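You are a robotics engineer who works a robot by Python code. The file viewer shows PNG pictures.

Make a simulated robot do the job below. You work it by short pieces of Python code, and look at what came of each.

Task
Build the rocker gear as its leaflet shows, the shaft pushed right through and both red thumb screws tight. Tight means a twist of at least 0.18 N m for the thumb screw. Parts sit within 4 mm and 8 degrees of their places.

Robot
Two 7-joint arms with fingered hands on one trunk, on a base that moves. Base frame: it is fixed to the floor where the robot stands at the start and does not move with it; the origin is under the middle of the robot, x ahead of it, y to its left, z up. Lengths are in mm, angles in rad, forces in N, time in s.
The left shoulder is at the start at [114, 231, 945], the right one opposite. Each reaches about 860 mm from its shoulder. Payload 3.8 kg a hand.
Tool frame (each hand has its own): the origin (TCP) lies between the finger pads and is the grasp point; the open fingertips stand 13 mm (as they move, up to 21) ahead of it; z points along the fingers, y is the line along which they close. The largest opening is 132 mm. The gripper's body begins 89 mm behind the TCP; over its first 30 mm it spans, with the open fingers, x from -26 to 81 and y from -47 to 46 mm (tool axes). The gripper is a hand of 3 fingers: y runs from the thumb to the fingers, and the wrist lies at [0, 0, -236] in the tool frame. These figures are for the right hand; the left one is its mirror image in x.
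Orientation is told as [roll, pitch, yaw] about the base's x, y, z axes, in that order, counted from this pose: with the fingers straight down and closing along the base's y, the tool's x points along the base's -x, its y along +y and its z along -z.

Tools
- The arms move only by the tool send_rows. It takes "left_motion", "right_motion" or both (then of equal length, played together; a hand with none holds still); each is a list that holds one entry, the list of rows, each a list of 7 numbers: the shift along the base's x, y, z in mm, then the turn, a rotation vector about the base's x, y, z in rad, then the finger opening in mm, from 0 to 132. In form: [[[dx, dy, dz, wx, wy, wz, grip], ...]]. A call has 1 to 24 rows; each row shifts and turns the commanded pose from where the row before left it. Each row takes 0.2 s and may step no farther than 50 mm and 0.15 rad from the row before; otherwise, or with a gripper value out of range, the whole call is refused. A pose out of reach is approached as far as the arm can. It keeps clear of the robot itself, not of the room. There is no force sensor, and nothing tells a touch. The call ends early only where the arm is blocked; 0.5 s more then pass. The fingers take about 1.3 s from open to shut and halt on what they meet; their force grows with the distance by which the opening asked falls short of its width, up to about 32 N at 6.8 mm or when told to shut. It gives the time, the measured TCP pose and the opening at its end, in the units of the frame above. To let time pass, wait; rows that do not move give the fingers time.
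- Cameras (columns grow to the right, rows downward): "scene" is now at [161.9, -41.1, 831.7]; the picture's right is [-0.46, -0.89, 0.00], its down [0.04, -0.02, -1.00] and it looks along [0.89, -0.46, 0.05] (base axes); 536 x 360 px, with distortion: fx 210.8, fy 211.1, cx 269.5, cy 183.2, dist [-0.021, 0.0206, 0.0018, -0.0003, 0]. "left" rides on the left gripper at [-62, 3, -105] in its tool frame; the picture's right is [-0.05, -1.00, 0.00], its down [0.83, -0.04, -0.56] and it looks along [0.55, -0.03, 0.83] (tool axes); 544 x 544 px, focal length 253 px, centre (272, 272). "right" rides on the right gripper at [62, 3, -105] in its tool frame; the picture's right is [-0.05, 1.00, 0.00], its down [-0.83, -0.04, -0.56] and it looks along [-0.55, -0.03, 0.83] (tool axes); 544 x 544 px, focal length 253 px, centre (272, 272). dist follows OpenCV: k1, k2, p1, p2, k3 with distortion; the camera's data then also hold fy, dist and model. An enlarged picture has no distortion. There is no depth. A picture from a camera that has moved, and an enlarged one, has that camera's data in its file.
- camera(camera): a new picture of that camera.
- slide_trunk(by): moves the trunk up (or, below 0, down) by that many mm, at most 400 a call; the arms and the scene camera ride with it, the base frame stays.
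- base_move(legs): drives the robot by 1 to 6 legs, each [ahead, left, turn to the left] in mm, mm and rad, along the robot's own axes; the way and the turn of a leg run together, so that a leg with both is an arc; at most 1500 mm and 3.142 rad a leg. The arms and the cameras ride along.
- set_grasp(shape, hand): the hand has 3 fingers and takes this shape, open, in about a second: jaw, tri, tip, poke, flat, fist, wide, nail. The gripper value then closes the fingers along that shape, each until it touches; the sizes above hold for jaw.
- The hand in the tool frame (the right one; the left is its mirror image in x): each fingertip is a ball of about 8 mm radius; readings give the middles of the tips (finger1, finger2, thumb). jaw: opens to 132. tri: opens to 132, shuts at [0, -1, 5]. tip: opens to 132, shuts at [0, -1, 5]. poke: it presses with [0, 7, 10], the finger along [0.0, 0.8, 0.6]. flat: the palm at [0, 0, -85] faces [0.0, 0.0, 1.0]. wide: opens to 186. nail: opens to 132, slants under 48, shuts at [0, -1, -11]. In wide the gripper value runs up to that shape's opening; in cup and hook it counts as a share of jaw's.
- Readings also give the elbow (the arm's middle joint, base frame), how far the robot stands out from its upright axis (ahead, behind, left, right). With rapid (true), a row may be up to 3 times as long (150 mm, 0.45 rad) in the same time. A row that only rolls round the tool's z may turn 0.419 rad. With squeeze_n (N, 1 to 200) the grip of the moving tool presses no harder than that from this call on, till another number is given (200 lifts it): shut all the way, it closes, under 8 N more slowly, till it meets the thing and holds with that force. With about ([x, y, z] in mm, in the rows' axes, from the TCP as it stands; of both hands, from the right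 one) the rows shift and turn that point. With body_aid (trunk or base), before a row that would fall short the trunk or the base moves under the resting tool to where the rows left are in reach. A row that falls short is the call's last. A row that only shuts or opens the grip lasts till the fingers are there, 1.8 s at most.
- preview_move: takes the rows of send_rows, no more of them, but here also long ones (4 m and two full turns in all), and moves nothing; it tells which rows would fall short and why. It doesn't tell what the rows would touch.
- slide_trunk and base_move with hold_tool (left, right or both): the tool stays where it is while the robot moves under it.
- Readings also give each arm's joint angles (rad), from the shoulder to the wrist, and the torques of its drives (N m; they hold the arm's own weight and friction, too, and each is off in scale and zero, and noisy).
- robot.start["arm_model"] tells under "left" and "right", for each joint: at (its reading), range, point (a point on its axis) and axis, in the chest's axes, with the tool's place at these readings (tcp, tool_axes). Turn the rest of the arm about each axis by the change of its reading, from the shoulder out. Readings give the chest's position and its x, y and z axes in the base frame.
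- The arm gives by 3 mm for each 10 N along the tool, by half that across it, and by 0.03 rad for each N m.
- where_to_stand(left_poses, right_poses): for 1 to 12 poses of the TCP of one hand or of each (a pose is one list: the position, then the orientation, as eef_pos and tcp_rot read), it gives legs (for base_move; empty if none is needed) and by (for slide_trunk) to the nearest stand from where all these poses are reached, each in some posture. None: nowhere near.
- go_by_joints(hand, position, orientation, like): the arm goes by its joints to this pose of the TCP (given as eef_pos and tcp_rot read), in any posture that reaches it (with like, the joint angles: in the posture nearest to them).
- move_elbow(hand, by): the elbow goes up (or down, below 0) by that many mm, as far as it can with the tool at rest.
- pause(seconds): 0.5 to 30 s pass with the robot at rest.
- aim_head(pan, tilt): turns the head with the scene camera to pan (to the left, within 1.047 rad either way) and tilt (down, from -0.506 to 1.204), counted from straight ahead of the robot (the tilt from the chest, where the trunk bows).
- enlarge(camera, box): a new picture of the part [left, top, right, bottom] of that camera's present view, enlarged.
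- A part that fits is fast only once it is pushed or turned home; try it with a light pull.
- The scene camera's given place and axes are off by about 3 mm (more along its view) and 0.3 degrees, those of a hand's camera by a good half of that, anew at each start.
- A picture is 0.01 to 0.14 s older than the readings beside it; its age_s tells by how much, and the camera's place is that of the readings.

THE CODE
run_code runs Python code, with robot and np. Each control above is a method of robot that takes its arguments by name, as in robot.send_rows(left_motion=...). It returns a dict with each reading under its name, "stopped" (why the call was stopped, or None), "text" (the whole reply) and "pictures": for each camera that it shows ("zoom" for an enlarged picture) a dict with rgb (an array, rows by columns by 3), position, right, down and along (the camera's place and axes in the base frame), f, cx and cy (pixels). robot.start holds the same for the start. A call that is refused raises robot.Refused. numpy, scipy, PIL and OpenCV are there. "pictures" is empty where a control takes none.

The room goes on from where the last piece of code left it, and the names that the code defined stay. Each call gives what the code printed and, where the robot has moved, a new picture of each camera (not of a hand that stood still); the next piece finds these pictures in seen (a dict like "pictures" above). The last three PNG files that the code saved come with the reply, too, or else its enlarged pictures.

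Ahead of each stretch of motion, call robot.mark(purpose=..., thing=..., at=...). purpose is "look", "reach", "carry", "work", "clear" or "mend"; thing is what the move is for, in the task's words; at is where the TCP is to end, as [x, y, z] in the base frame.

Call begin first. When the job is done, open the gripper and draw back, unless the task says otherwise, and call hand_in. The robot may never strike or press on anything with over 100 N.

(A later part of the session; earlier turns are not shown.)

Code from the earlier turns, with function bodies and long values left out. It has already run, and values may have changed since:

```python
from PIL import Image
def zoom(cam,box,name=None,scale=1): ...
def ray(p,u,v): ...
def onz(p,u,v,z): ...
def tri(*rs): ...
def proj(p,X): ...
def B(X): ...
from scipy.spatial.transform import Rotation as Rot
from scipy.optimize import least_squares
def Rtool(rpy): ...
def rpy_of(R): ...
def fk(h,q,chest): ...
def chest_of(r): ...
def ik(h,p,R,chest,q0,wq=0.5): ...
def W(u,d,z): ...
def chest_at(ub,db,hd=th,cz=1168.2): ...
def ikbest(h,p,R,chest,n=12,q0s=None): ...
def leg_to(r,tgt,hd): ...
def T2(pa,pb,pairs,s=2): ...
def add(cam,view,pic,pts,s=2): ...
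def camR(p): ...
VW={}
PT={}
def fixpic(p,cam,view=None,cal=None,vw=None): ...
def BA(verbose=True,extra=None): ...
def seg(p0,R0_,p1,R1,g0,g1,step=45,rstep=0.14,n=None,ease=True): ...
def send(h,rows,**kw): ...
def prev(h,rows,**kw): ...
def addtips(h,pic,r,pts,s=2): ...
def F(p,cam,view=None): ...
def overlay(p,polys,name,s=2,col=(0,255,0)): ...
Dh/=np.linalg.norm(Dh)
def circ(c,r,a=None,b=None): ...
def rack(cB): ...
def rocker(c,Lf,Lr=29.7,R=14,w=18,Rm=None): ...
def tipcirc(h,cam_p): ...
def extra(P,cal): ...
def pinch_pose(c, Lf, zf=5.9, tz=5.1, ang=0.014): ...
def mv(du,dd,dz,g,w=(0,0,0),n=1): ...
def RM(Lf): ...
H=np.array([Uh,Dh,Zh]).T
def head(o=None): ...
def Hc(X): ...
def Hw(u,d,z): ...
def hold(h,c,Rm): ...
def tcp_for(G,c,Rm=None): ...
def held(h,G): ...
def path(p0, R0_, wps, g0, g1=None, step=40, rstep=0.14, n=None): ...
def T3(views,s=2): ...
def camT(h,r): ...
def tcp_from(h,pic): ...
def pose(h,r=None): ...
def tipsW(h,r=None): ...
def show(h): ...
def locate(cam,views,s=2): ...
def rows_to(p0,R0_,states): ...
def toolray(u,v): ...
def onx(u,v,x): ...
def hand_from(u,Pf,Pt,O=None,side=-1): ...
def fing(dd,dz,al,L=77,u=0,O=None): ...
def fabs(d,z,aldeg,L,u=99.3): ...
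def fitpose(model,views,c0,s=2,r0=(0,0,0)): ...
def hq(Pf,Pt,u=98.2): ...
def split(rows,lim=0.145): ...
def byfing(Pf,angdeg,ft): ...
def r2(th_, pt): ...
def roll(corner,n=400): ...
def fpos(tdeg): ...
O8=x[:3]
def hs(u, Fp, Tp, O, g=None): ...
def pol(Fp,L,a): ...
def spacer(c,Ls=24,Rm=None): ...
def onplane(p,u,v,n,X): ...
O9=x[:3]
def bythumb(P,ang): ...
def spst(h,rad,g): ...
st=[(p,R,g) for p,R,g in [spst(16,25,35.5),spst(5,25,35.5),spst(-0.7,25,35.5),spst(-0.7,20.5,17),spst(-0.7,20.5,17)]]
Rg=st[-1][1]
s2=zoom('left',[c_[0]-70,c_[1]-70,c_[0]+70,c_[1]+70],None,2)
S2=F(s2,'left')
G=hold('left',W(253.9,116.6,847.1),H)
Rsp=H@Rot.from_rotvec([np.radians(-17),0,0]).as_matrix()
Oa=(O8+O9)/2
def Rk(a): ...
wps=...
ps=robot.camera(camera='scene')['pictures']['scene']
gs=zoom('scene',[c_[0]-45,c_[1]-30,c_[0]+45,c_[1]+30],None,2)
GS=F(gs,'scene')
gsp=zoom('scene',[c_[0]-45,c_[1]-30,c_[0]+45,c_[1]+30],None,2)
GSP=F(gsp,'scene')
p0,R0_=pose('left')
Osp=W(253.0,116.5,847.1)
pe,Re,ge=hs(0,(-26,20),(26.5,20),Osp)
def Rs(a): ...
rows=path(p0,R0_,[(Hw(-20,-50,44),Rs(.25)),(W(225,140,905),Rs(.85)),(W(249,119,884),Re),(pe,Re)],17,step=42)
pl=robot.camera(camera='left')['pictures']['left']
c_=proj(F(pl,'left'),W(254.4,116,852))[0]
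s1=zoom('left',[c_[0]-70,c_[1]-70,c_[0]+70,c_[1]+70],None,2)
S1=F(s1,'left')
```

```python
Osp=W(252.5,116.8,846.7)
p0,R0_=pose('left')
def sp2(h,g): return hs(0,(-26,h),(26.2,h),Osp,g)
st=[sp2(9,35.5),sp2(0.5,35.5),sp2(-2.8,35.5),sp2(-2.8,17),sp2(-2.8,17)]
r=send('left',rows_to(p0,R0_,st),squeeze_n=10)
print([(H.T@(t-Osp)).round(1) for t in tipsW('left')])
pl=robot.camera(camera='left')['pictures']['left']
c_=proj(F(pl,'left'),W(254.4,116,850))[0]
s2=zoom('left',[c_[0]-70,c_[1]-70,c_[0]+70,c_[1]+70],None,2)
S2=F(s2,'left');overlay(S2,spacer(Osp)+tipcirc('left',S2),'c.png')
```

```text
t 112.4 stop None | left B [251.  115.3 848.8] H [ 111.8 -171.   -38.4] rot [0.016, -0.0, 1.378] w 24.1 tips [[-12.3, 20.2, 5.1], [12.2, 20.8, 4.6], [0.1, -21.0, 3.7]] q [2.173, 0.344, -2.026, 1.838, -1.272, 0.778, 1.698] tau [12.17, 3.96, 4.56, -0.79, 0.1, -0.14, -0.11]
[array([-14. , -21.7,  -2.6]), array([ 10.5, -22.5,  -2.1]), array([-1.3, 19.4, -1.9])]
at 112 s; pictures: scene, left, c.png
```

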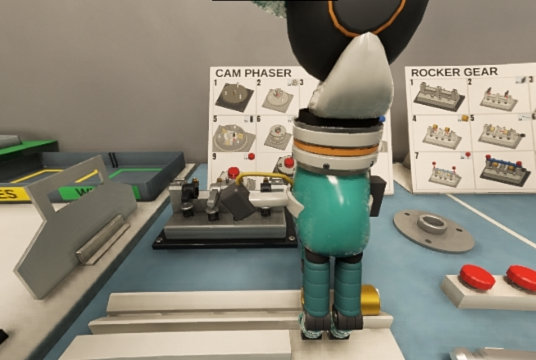

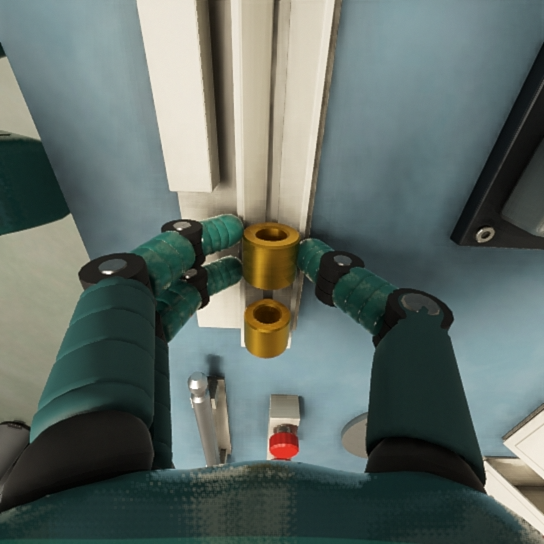

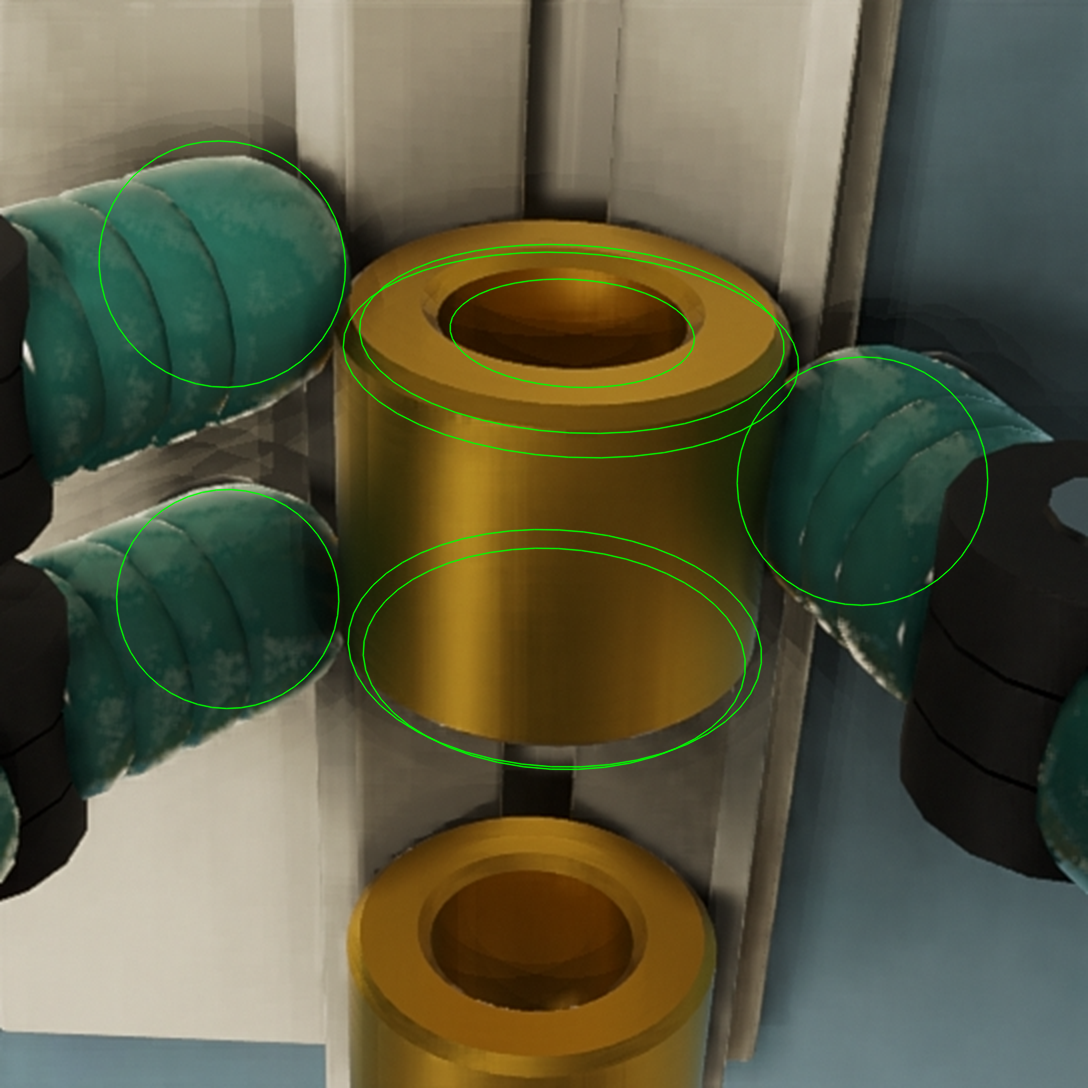

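```python
robot.mark(purpose='carry',thing='brass spacer to the left gap',at=[float(v) for v in Hw(-41.5,0,16)])
r=send('left',mv(0,0,1.5,17)+mv(0,0,3,17)+mv(0,0,7,17)+mv(0,1,12,17)+mv(-1,2,8,17))
pl=robot.camera(camera='left')['pictures']['left']
Osp=W(250,119.5,878.5)
c_=proj(F(pl,'left'),Osp)[0]
s3=zoom('left',[c_[0]-70,c_[1]-70,c_[0]+70,c_[1]+70],None,2)
S3=F(s3,'left');overlay(S3,spacer(Osp)+tipcirc('left',S3),'c.png')
print([(H.T@(t-Osp)).round(1) for t in tipsW('left')])
```

```text
t 113.9 stop None | left B [250.6 117.1 879.6] H [ 111.5 -169.2   -7.6] rot [0.018, -0.001, 1.378] w 21.0 tips [[-11.5, 19.8, 4.8], [12.3, 19.5, 5.4], [-0.5, -18.7, 4.3]] q [2.213, 0.398, -1.984, 1.864, -1.222, 0.827, 1.662] tau [13.27, 5.64, 5.21, -2.6, 0.0, 0.1, -0.2]
[array([-11. , -22.3,  -3.3]), array([ 12.8, -22.1,  -4. ]), array([ 0.2, 16.2, -3.5])]
at 114 s; pictures: scene, left, c.png
```

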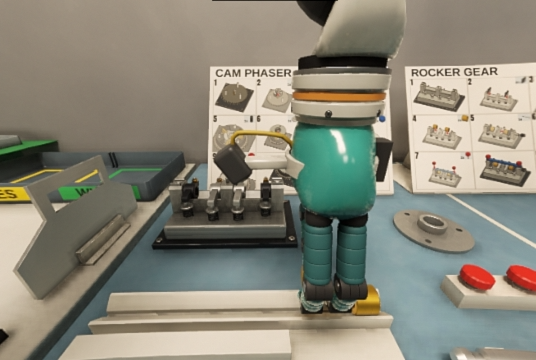

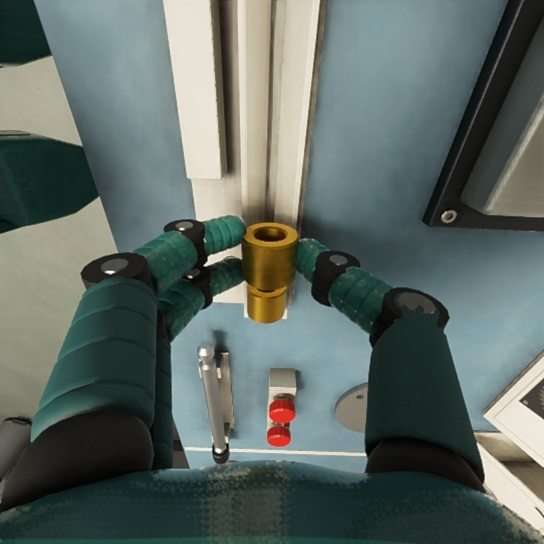

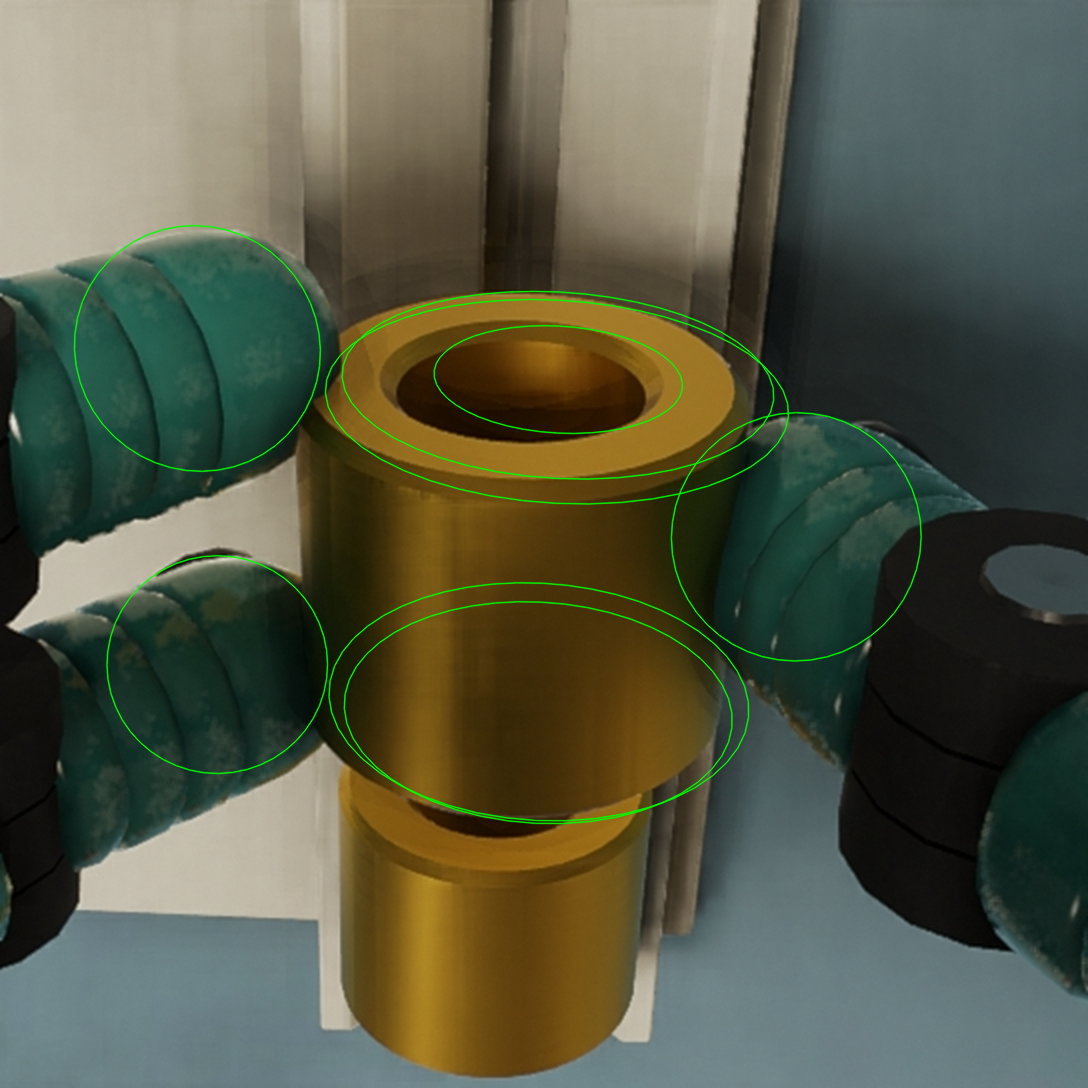

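```python
def fitcyl(views,c0,Rb=None,s=2,wr=1.0):
    Rb=H if Rb is None else Rb
    tt_=np.linspace(0,2*np.pi,721)
    def f(x):
        Rm=Rb@Rot.from_rotvec([0,x[3],x[4]]).as_matrix();res=[]
        for p,cs in views:
            for uo,rad,pts in cs:
                P=x[:3]+Rm[:,0]*uo+rad*(np.outer(np.cos(tt_),Rm[:,1])+np.outer(np.sin(tt_),Rm[:,2]))
                uv=proj(p,P);k=((x[:3]-p['position'])@p['along'])/p['f']
                for q in pts:
                    q=(np.array(q)+.5)/s;i=np.argmin(np.sum((uv[:-1]-q)**2,1));t=uv[i+1]-uv[i-1 if i else -2];t/=np.linalg.norm(t)
                    res.append((t[0]*(q-uv[i])[1]-t[1]*(q-uv[i])[0])*k)
        return np.r_[res,x[3:]*wr]
    s_=least_squares(f,np.r_[c0,0,0],x_scale=[1,1,1,.02,.02],diff_step=None,loss='soft_l1',f_scale=0.2)
    print('cyl B',B(s_.x[:3]).round(2),'H',Hc(s_.x[:3]).round(2),'roll,yaw deg',np.degrees(s_.x[3:]).round(1),'rms',np.sqrt(np.mean(s_.fun**2)).round(2))
    return s_.x[:3],Rb@Rot.from_rotvec([0,s_.x[3],s_.x[4]]).as_matrix()
c,Rm=fitcyl([(S3,[(-12,13,[(312,402),(735,400),(530,478),(400,455),(660,457)]),(-11,14,[(520,294),(530,502),(400,481),(660,483),(400,308),(660,318)]),(11,14,[(520,815),(400,793),(640,790),(330,745),(705,738)])])],W(250,117,879))
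overlay(S3,spacer(c,Rm=Rm.T),'c.png')
print([(Rm.T@(t-c)).round(1) for t in tipsW('left')])
```

```text
cyl B [250.34 117.52 877.42] H [ 111.21 -168.77   -9.78] roll,yaw deg [0.8 1. ] rms 0.09
[array([-11.6, -20.1,  -2.4]), array([ 12.2, -20.4,  -2.7]), array([ 0.3, 18.2, -2.4])]
at 114 s; pictures: c.png
```

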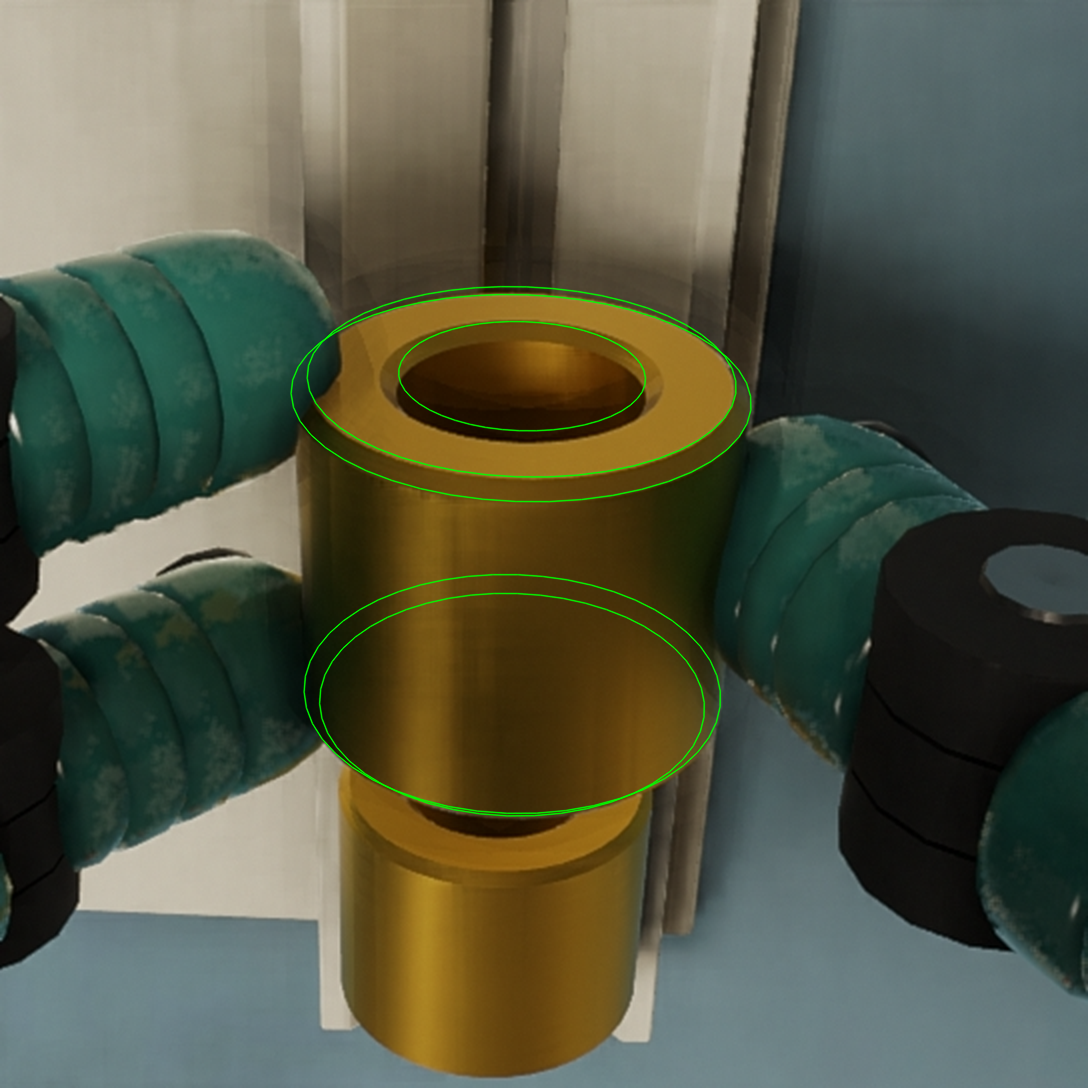

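```python
G=hold('left',c,Rm)
p0,R0_=pose('left')
def Rk(a): return H@Rot.from_rotvec([np.radians(-19*a),0,0]).as_matrix()
pe,Re=tcp_for(G,Hw(-42,0,31)-Oa,Rk(1))
wps=[tcp_for(G,W(228,142,903),Rk(.2)),tcp_for(G,Hw(-15,-65,43),Rk(.75)),tcp_for(G,Hw(-39,-18,39),Rk(1)),(pe,Re)]
rows=path(p0,R0_,wps,17,step=30)
print(np.round(rows,1),rpy_of(Re))
r=send('left',rows)
pl9=pl=robot.camera(camera='left')['pictures']['left']
c_=proj(F(pl,'left'),Hw(-41,0,18))[0]
g9=zoom('left',[c_[0]-100,c_[1]-100,c_[0]+100,c_[1]+100],'c.png',2)
ps=robot.camera(camera='scene')['pictures']['scene']
c_=proj(F(ps,'scene'),Hw(-41,-5,18))[0]
gs=zoom('scene',[c_[0]-45,c_[1]-30,c_[0]+45,c_[1]+30],'a.png',2)
GS=F(gs,'scene');c,Rm=held('left',G);overlay(GS,spacer(c+Oa,Rm=Rm.T),'b.png');print(Hc(c+Oa))
```

```text
[[ 9.9  5.9  8.9 -0.   0.  -0.  17. ]
 [19.9 12.3 17.1 -0.   0.  -0.  17. ]
 [21.2 19.1  5.9  0.   0.  -0.  17. ]
 [21.2 19.1  5.9  0.   0.   0.  17. ]
 [21.2 19.1  5.9  0.   0.  -0.  17. ]
 [21.2 19.1  5.9  0.   0.  -0.  17. ]
 [24.4 13.9  2.   0.   0.   0.  17. ]
 [27.9  8.2 -2.2  0.   0.  -0.  17. ]
 [19.   2.7 -5.3  0.   0.   0.  17. ]
 [ 9.2 -0.1 -4.4  0.   0.   0.  17. ]] [0.35 0.02 1.37]
t 116.3 stop None | left B [ 93.8 286.8 920.8] H [-43.4   2.3  33.6] rot [0.355, 0.023, 1.369] w 21.1 tips [[-12.1, 18.5, 4.8], [12.3, 19.5, 5.4], [-0.5, -18.7, 4.3]] q [1.899, 0.632, -1.861, 1.075, -0.873, 1.477, 0.651] tau [17.37, 4.2, 5.22, -2.45, 0.02, 0.29, -0.12]
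[-43.38   1.64  32.27]
at 116 s; pictures: scene, left, c.png, a.png, b.png
```

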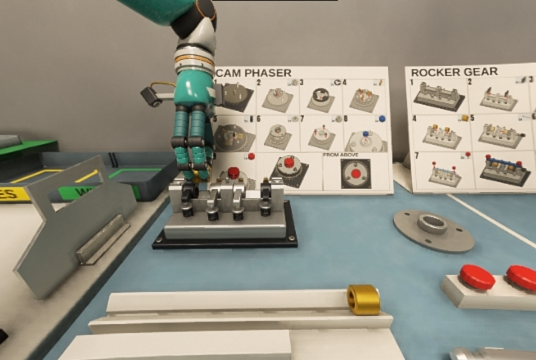

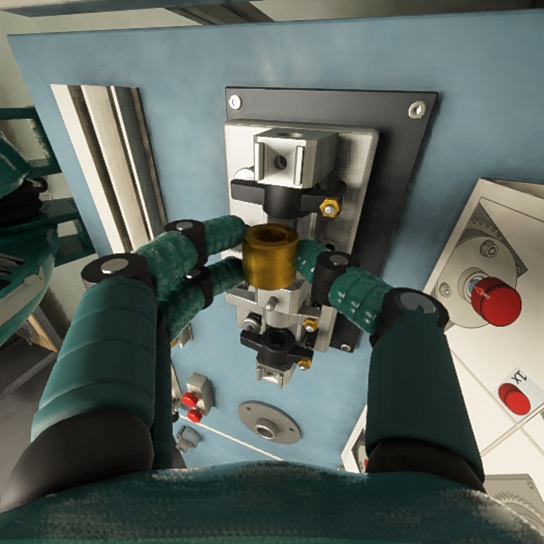

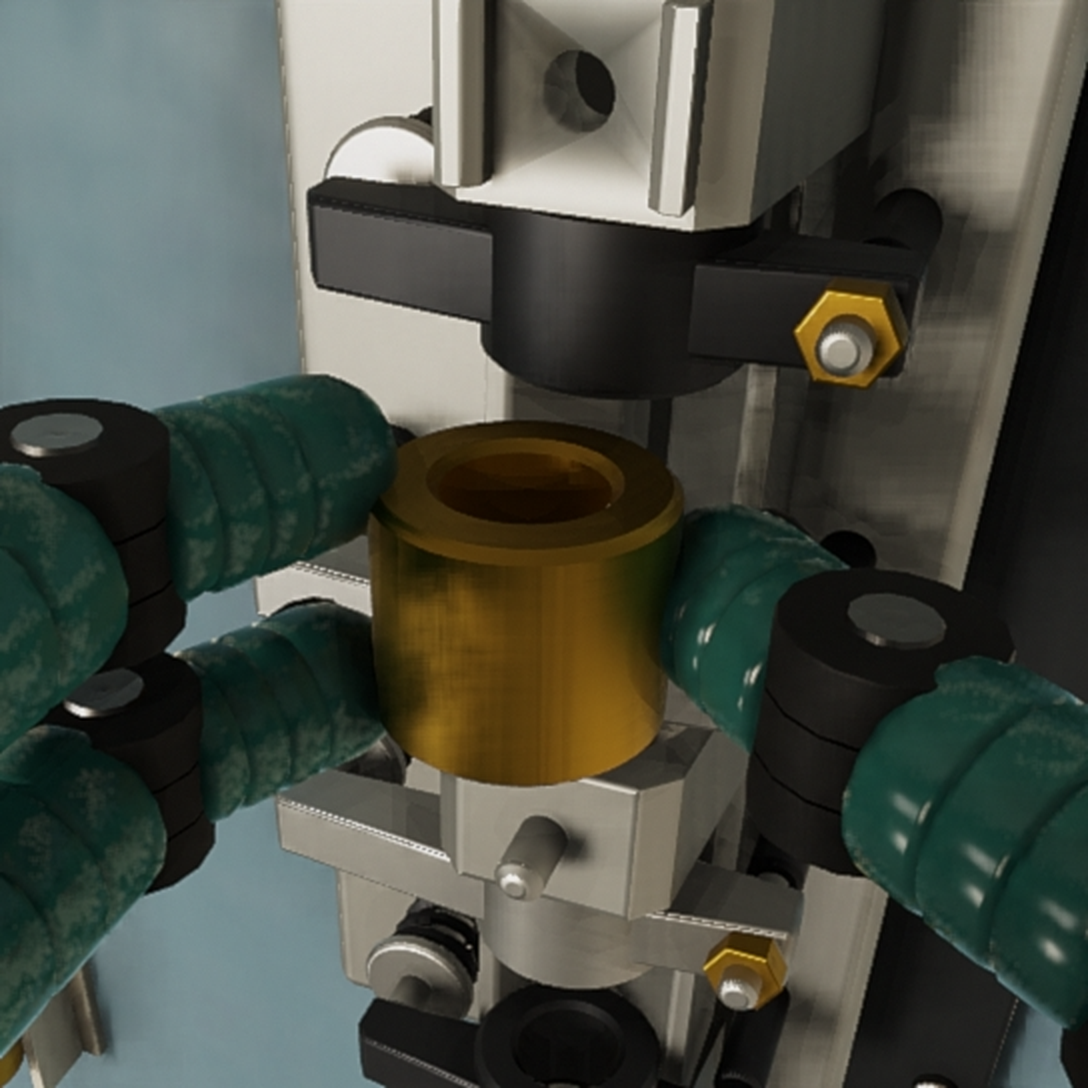

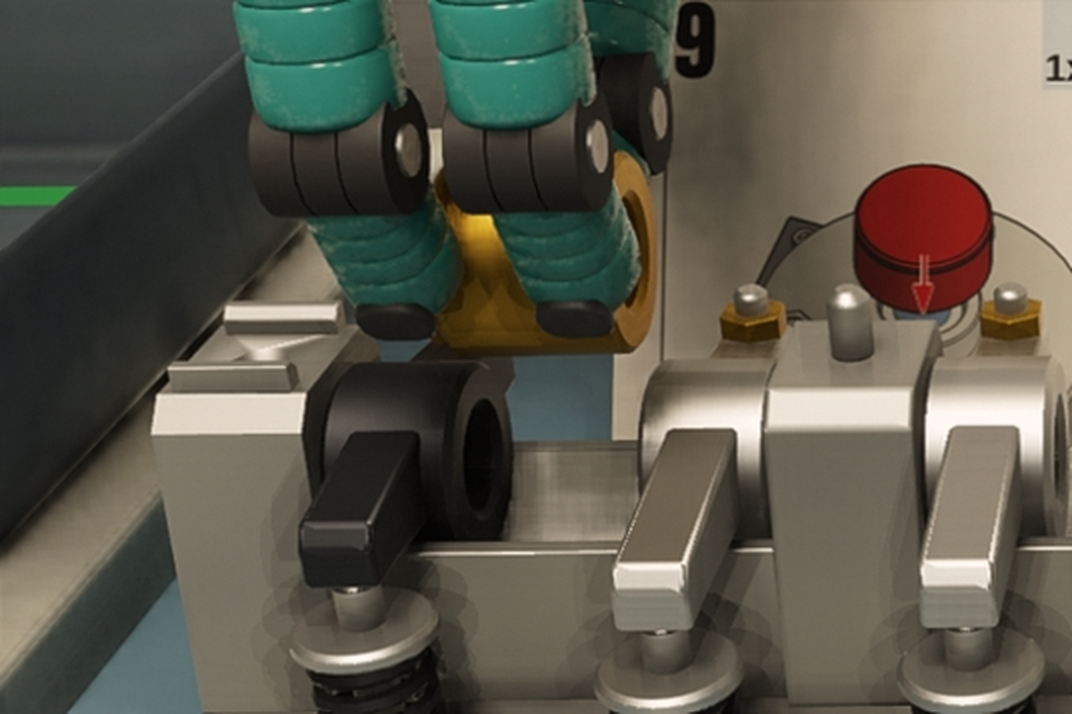

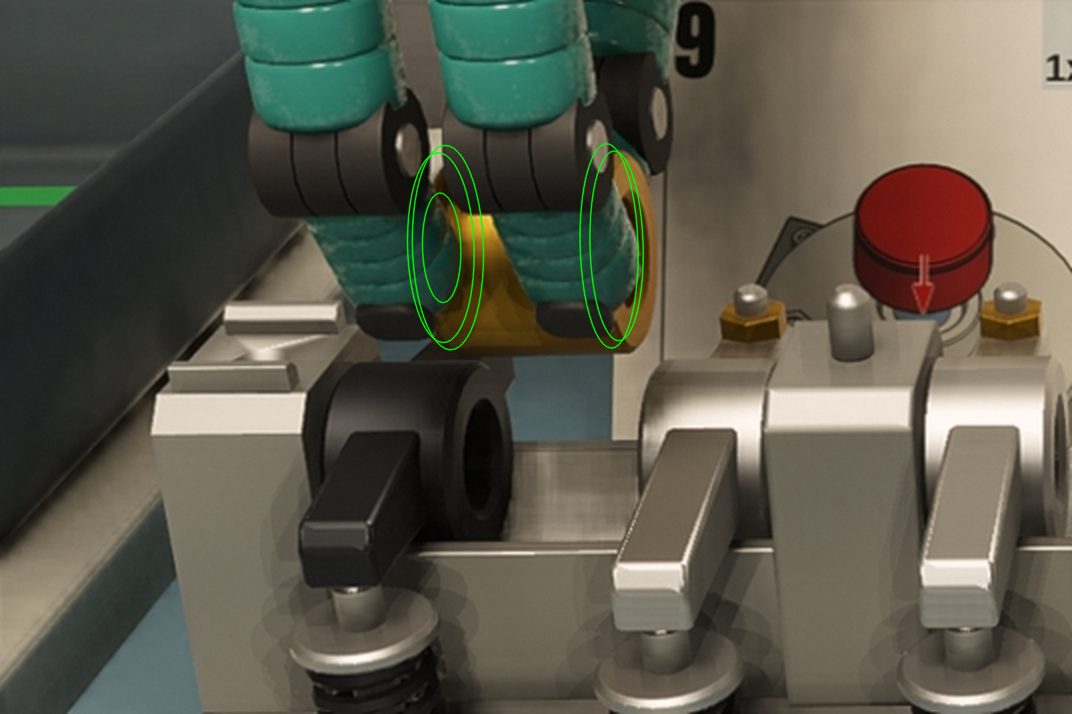

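```python
PT['n3']=Hw(19.05,25,14.3);PT['n1']=Hw(-63,25,14.3);PT['n2']=Hw(-19.85,25,14.3);PT['n4']=Hw(62.75,25,14.3)
x=locate('left',[(pl9,{'FL':(235*2+1,102*2+1),'n4':(608,729)}),(g9,{'pin':(513,883),'n3':(735,993),'n1':(843,352)})])
VW['l9']=x;G9=F(g9,'left','l9')
for k in('n2','n3','pin'): print(k,proj(GS,PT[k])*2)
LV=(G9,[(-12,13,[(669,492),(525,547),(420,525),(630,527)]),(-11,14,[(525,421),(530,566),(683,505),(430,436),(625,442)]),(11,14,[(520,785),(420,764),(620,764)])])
c1,R1=fitcyl([LV],c)
c2,R2=fitcyl([LV,(GS,[(11,14,[(657,250),(628,353),(618,151),(648,325),(647,185)]),(-11,14,[(462,358)])])],c)
overlay(GS,spacer(c2,Rm=R2.T)+rocker(Hw(-19.85,0,0),44)[:4]+rocker(Hw(-63,0,0),44)[:4],'b.png');overlay(G9,spacer(c2,Rm=R2.T)+rocker(Hw(-63,0,0),33),'a.png')
```

```text
cam corr H [ 0.94 -0.31  0.57] [-1.6  1.2 -0.3] res [-0.1 -0.  -0.9  1.9  0.7 -0.4  0.1 -0.  -0.   0.1]
n2 [[750.22 295.35]]
n3 [[1011.97  293.47]]
pin [[848.18 297.69]]
cyl B [ 94.79 286.4  919.79] H [-42.39   1.89  32.59] roll,yaw deg [-1.   1.1] rms 0.14
cyl B [ 95.9  285.85 918.29] H [-41.29   1.33  31.09] roll,yaw deg [-1.6  0.1] rms 0.28
at 116 s; pictures: b.png, a.png
```

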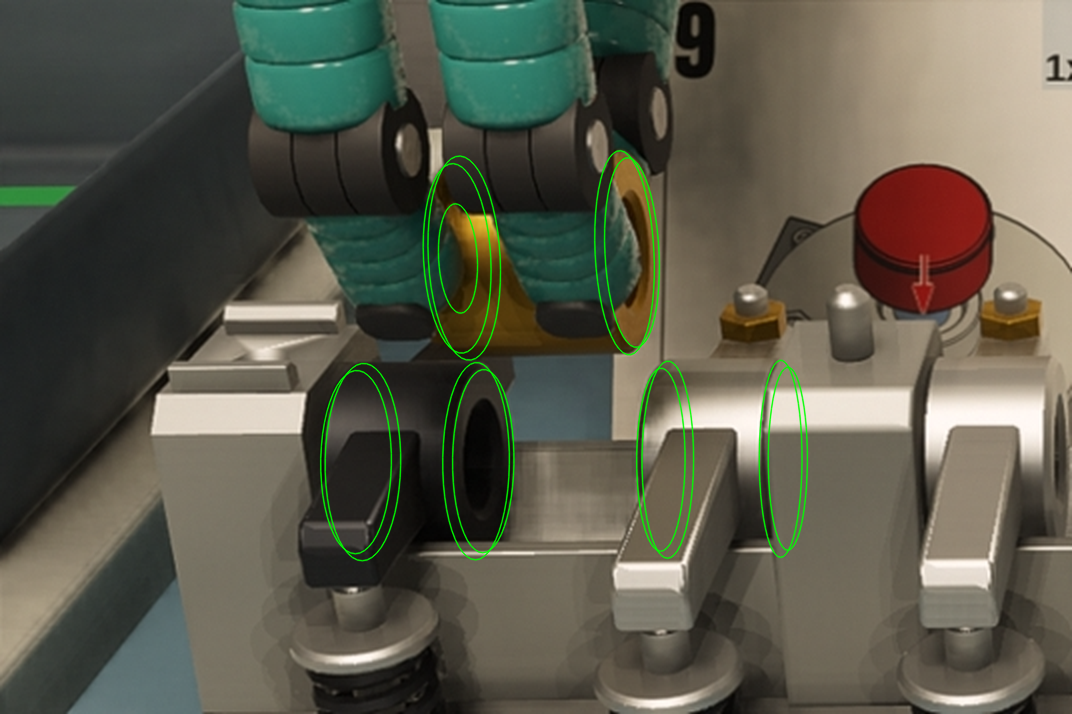

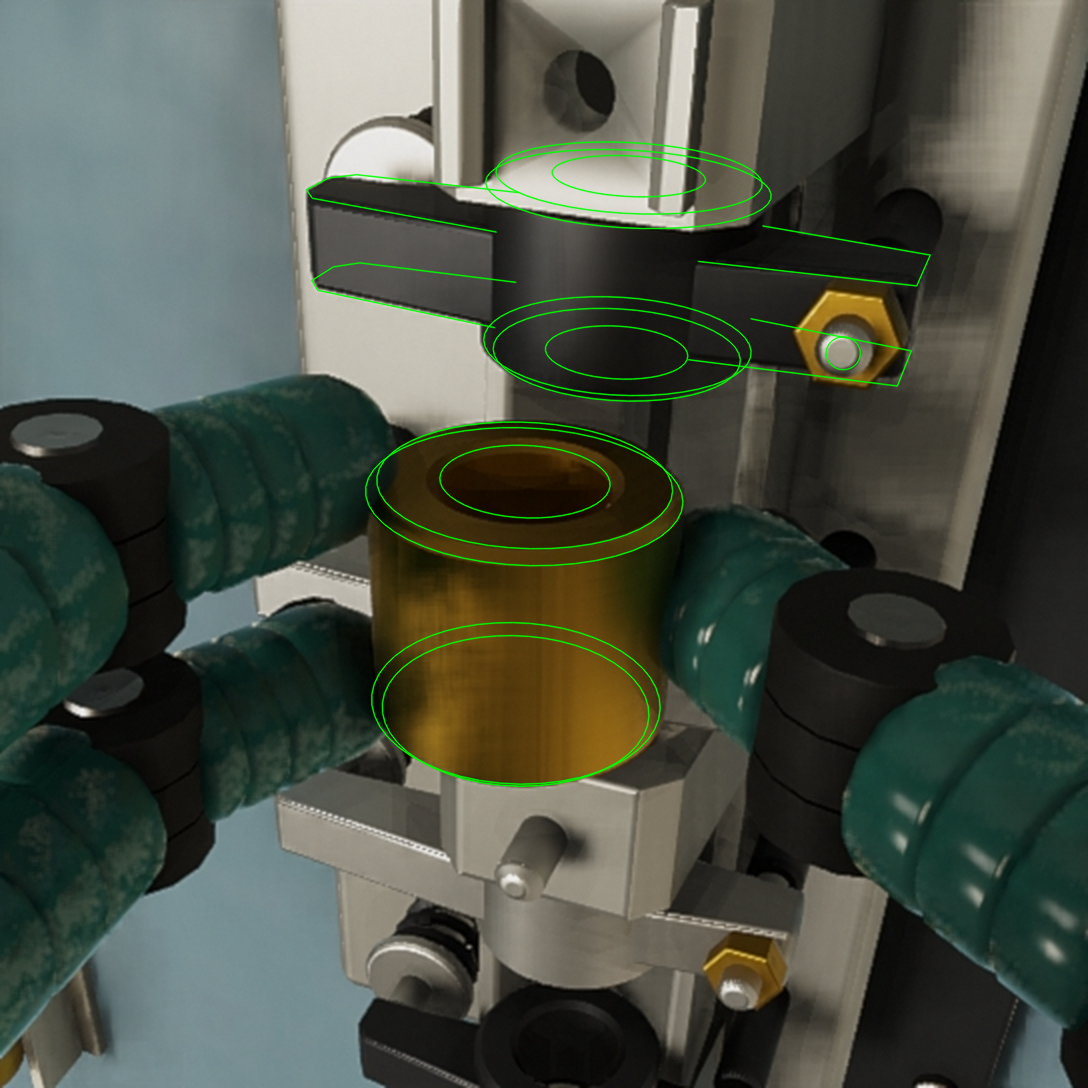

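```python
G=hold('left',Hw(-41.4,1.3,31.1),H@Rot.from_rotvec(np.radians([0,-1.2,0.4])).as_matrix())
p0,R0_=pose('left')
st=[tcp_for(G,Hw(*w))+(17,) for w in[(-41.2,0.8,28.5),(-41.2,0.5,25.5),(-41.2,0.3,22.5)]]
r=send('left',rows_to(p0,R0_,st))
ps=robot.camera(camera='scene')['pictures']['scene']
c_=proj(F(ps,'scene'),Hw(-41,-5,18))[0]
gs=zoom('scene',[c_[0]-45,c_[1]-30,c_[0]+45,c_[1]+30],'a.png',2)
pl=robot.camera(camera='left')['pictures']['left']
c_=proj(F(pl,'left'),Hw(-45,0,15))[0]
g9=zoom('left',[c_[0]-80,c_[1]-80,c_[0]+80,c_[1]+80],'c.png',2)
print(Hc(held('left',G)[0]))
```

```text
t 117.1 stop None | left B [ 94.3 285.1 911.2] H [-42.9   0.5  24. ] rot [0.348, -0.001, 1.359] w 21.1 tips [[-12.1, 18.5, 4.8], [12.3, 19.5, 5.4], [-0.5, -18.7, 4.3]] q [1.894, 0.618, -1.871, 1.084, -0.89, 1.464, 0.665] tau [17.38, 4.18, 5.82, -3.09, 0.11, 0.33, -0.1]
[-40.99  -0.47  21.51]
at 117 s; pictures: scene, left, a.png, c.png
```

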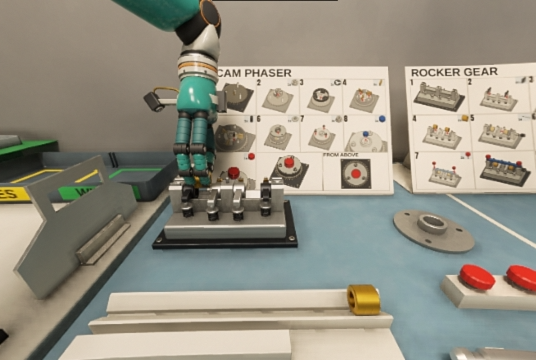

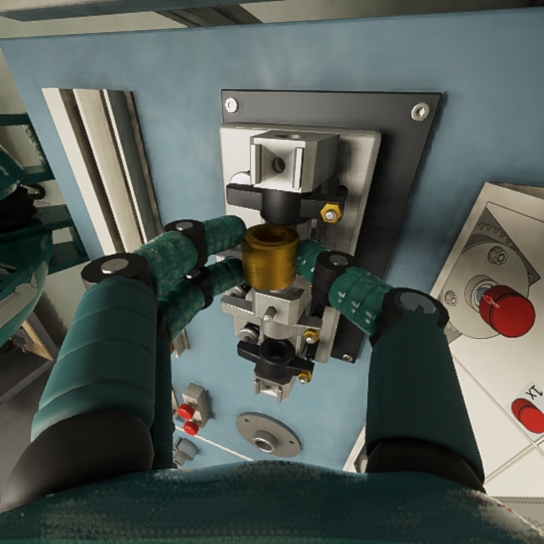

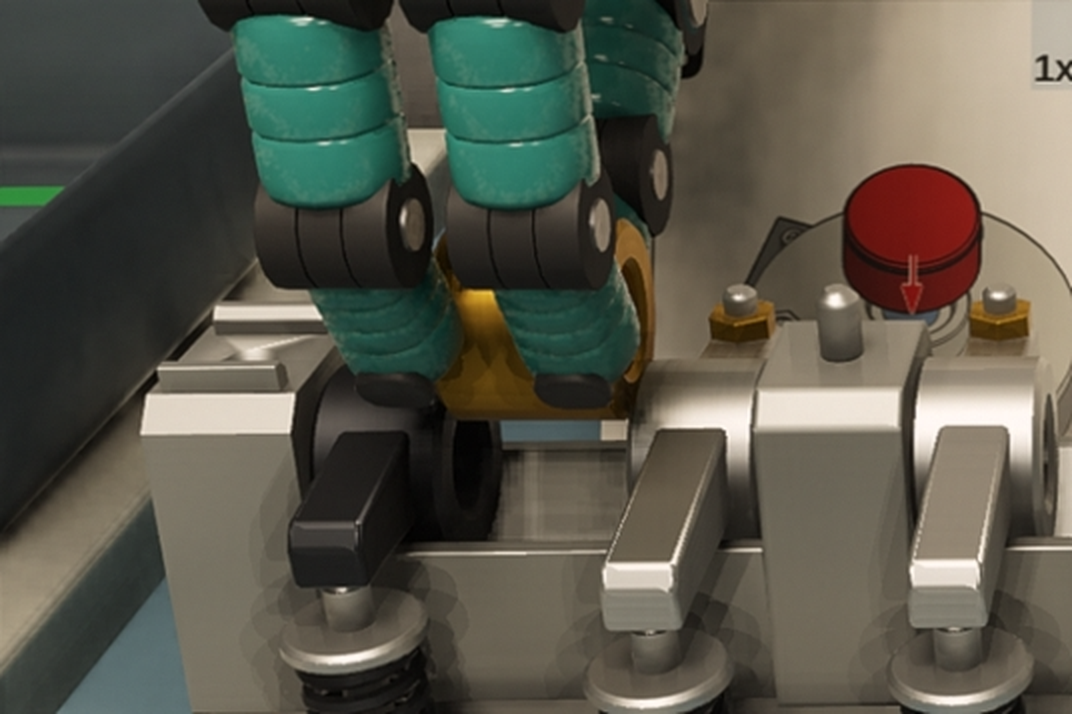

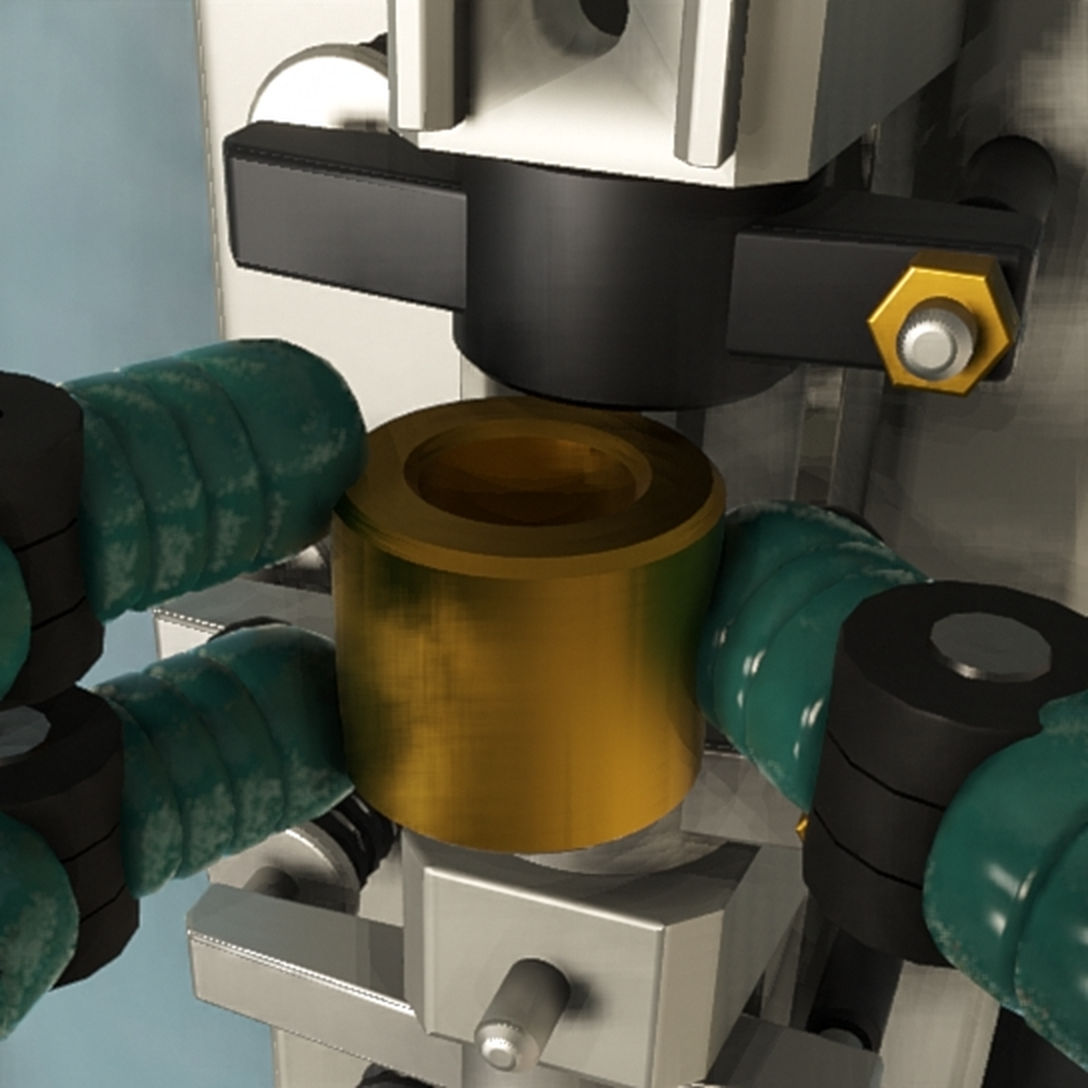

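```python
p0,R0_=pose('left')
st=[tcp_for(G,Hw(*w))+(17,) for w in[(-41.2,-0.2,17),(-41.2,0,13.5),(-41.2,0,12.3)]]
rows=rows_to(p0,R0_,st)
for w in rows: w[3:6]=[0,0,0]
r=send('left',rows)
robot.mark(purpose='clear',thing='brass spacer in the left gap',at=[float(v) for v in st[-1][0]+[0,0,25]])
r=send('left',mv(0,0,0,34)+mv(0,0.5,6,34)+mv(0,0.5,17,34))
ps=robot.camera(camera='scene')['pictures']['scene']
c_=proj(F(ps,'scene'),Hw(-41,-5,10))[0]
gs=zoom('scene',[c_[0]-45,c_[1]-30,c_[0]+45,c_[1]+30],None,2);GS=F(gs,'scene')
overlay(GS,spacer(Hw(-41.3,0,0)),'a.png')
pl=robot.camera(camera='left')['pictures']['left']
c_=proj(F(pl,'left'),Hw(-45,0,5))[0]
g9=zoom('left',[c_[0]-80,c_[1]-80,c_[0]+80,c_[1]+80],'c.png',2)
```

```text
t 118.0 stop None | left B [ 95.7 285.3 902.1] H [-41.5   0.8  14.9] rot [0.348, 0.003, 1.361] w 21.1 tips [[-12.1, 18.5, 4.8], [12.3, 19.5, 5.4], [-0.5, -18.7, 4.3]] q [1.88, 0.611, -1.873, 1.079, -0.897, 1.452, 0.661] tau [17.72, 4.6, 5.43, -2.96, 0.07, 0.35, -0.05]
t 119.9 stop None | left B [ 96.1 286.9 924.4] H [-41.1   2.3  37.2] rot [0.348, 0.002, 1.361] w 33.9 tips [[-12.2, 25.4, 4.9], [12.2, 24.9, 5.1], [0.0, -26.4, 4.2]] q [1.909, 0.623, -1.861, 1.077, -0.887, 1.489, 0.665] tau [17.27, 3.87, 5.38, -3.46, 0.07, 0.4, -0.17]
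at 120 s; pictures: scene, left, a.png, c.png
```

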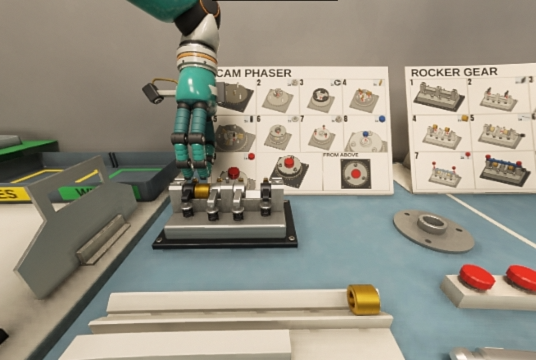

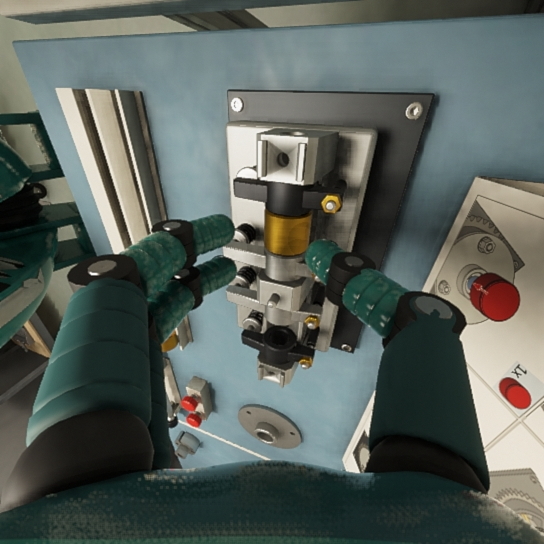

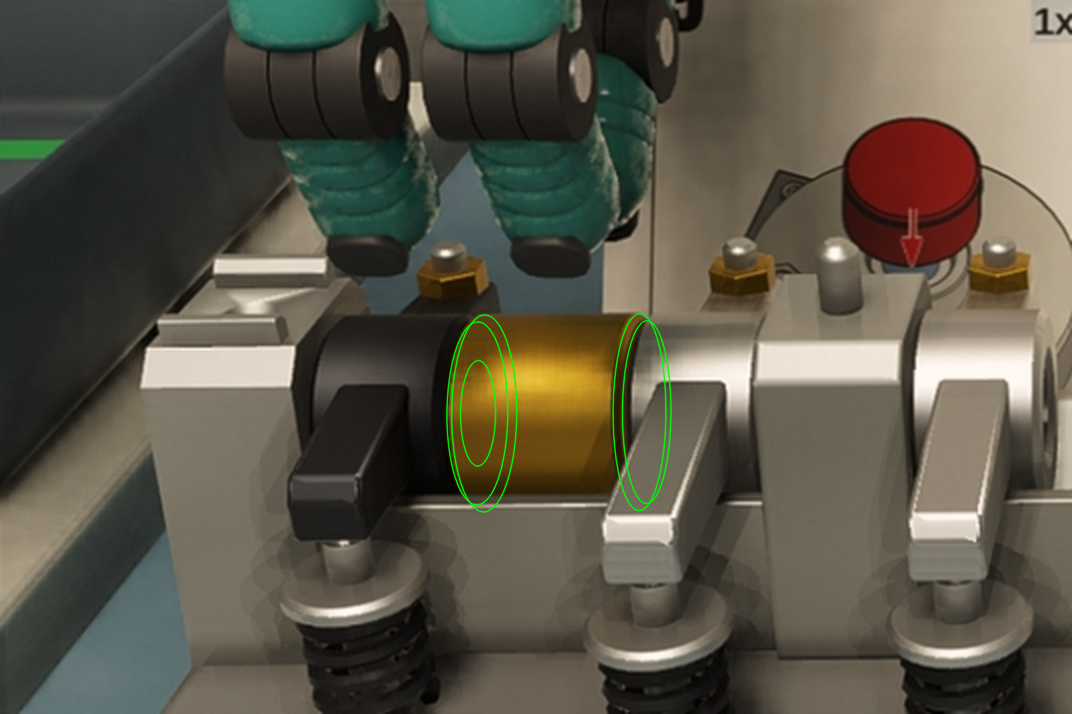

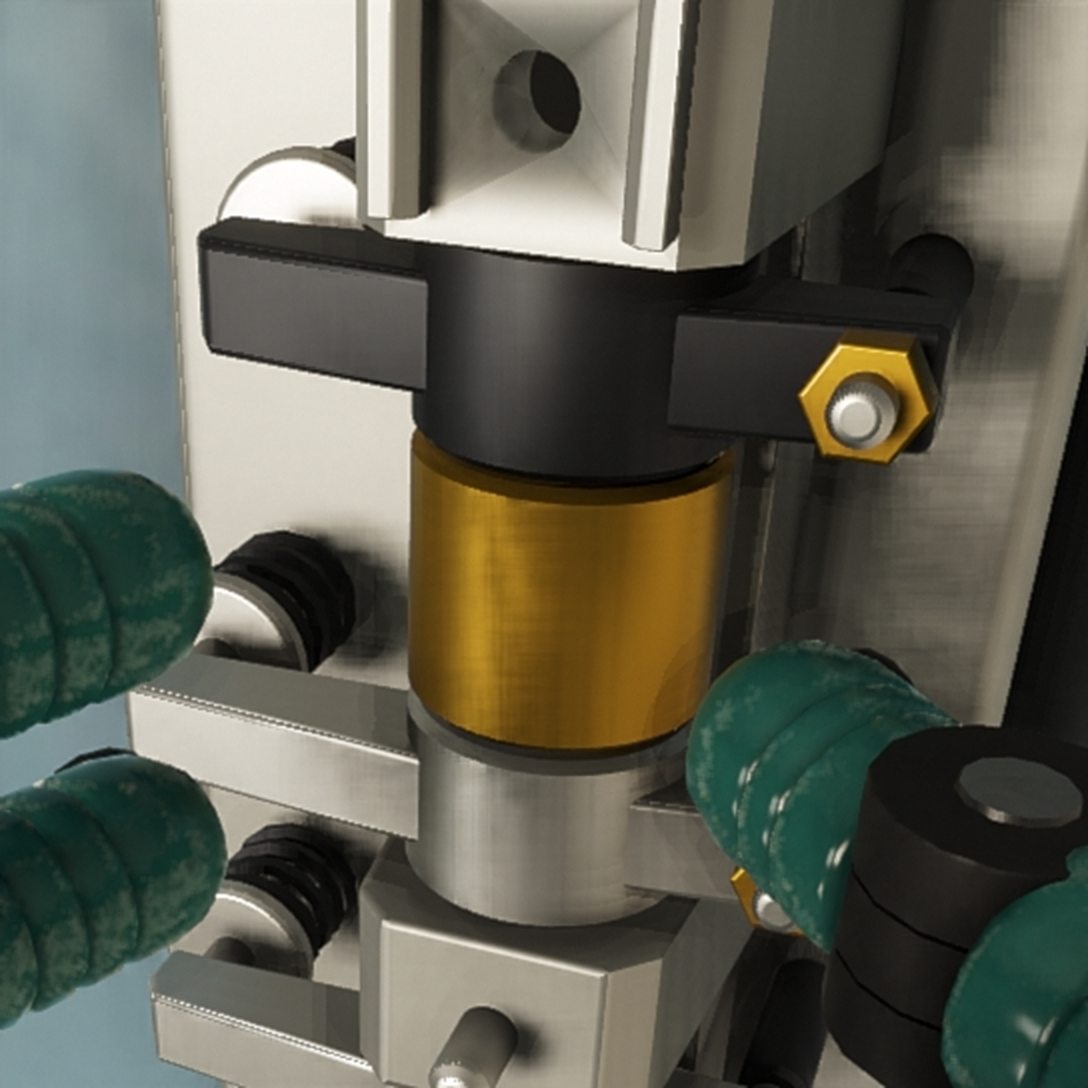

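```python
p0,R0_=pose('left')
Osp=W(304.0,117.2,846.8)
pe,Re,ge=hs(0,(-26,20),(26.2,20),Osp)
def Rs(a): return Rot.from_rotvec(a*Rot.from_matrix(Re@R0_.T).as_rotvec()).as_matrix()@R0_
rows=path(p0,R0_,[(Hw(-36,-12,44),Rs(.05)),(Hw(-12,-52,45),Rs(.25)),(W(268,140,908),Rs(.85)),(W(299,120,885),Re),(pe,Re)],34,step=44)
print(np.round(rows,1));prev('left',rows)
robot.mark(purpose='reach',thing='second brass spacer',at=[float(v) for v in pe-[0,0,22]])
r=send('left',rows)
pl=robot.camera(camera='left')['pictures']['left']
c_=proj(F(pl,'left'),W(304.4,116,852))[0]
s1=zoom('left',[c_[0]-70,c_[1]-70,c_[0]+70,c_[1]+70],None,2)
S1=F(s1,'left');overlay(S1,spacer(Osp)+tipcirc('left',S1),'c.png')
print([(H.T@(t-Osp)).round(1) for t in tipsW('left')])
```

```text
[[-17.6  -3.3   6.9  -0.   -0.    0.   34. ]
 [-36.5 -13.5   0.8  -0.   -0.1   0.   34. ]
 [-28.2 -25.7  -4.7  -0.   -0.    0.   34. ]
 [-27.  -27.5  -5.5  -0.   -0.    0.   34. ]
 [-27.  -27.5  -5.5  -0.   -0.    0.   34. ]
 [-27.  -27.5  -5.5  -0.   -0.    0.   34. ]
 [-25.1 -25.7 -12.5  -0.   -0.    0.   34. ]
 [-15.5 -16.  -15.1  -0.   -0.    0.   34. ]
 [ -3.7  -3.8 -12.2   0.    0.    0.   34. ]]
every row is in reach
left fingertips at the last pose, as now bent (base frame): [[976.0, -616.0, 868.0], [971.0, -639.0, 868.0], [1024.0, -637.0, 868.0]]
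t 122.2 stop None | left B [301.3 119.4 870.8] H [ 162.1 -167.4  -16.4] rot [0.022, -0.007, 1.382] w 33.9 tips [[-12.2, 25.4, 4.9], [12.2, 24.9, 5.1], [0.0, -26.4, 4.2]] q [2.201, 0.246, -1.953, 1.682, -1.138, 0.866, 1.627] tau [12.86, 5.88, 5.24, -2.57, -0.22, -0.03, -0.13]
[array([-15. , -23.2,  19.7]), array([  9.4, -22.8,  19.3]), array([-2.7, 28.6, 19.2])]
at 122 s; pictures: scene, left, c.png
```

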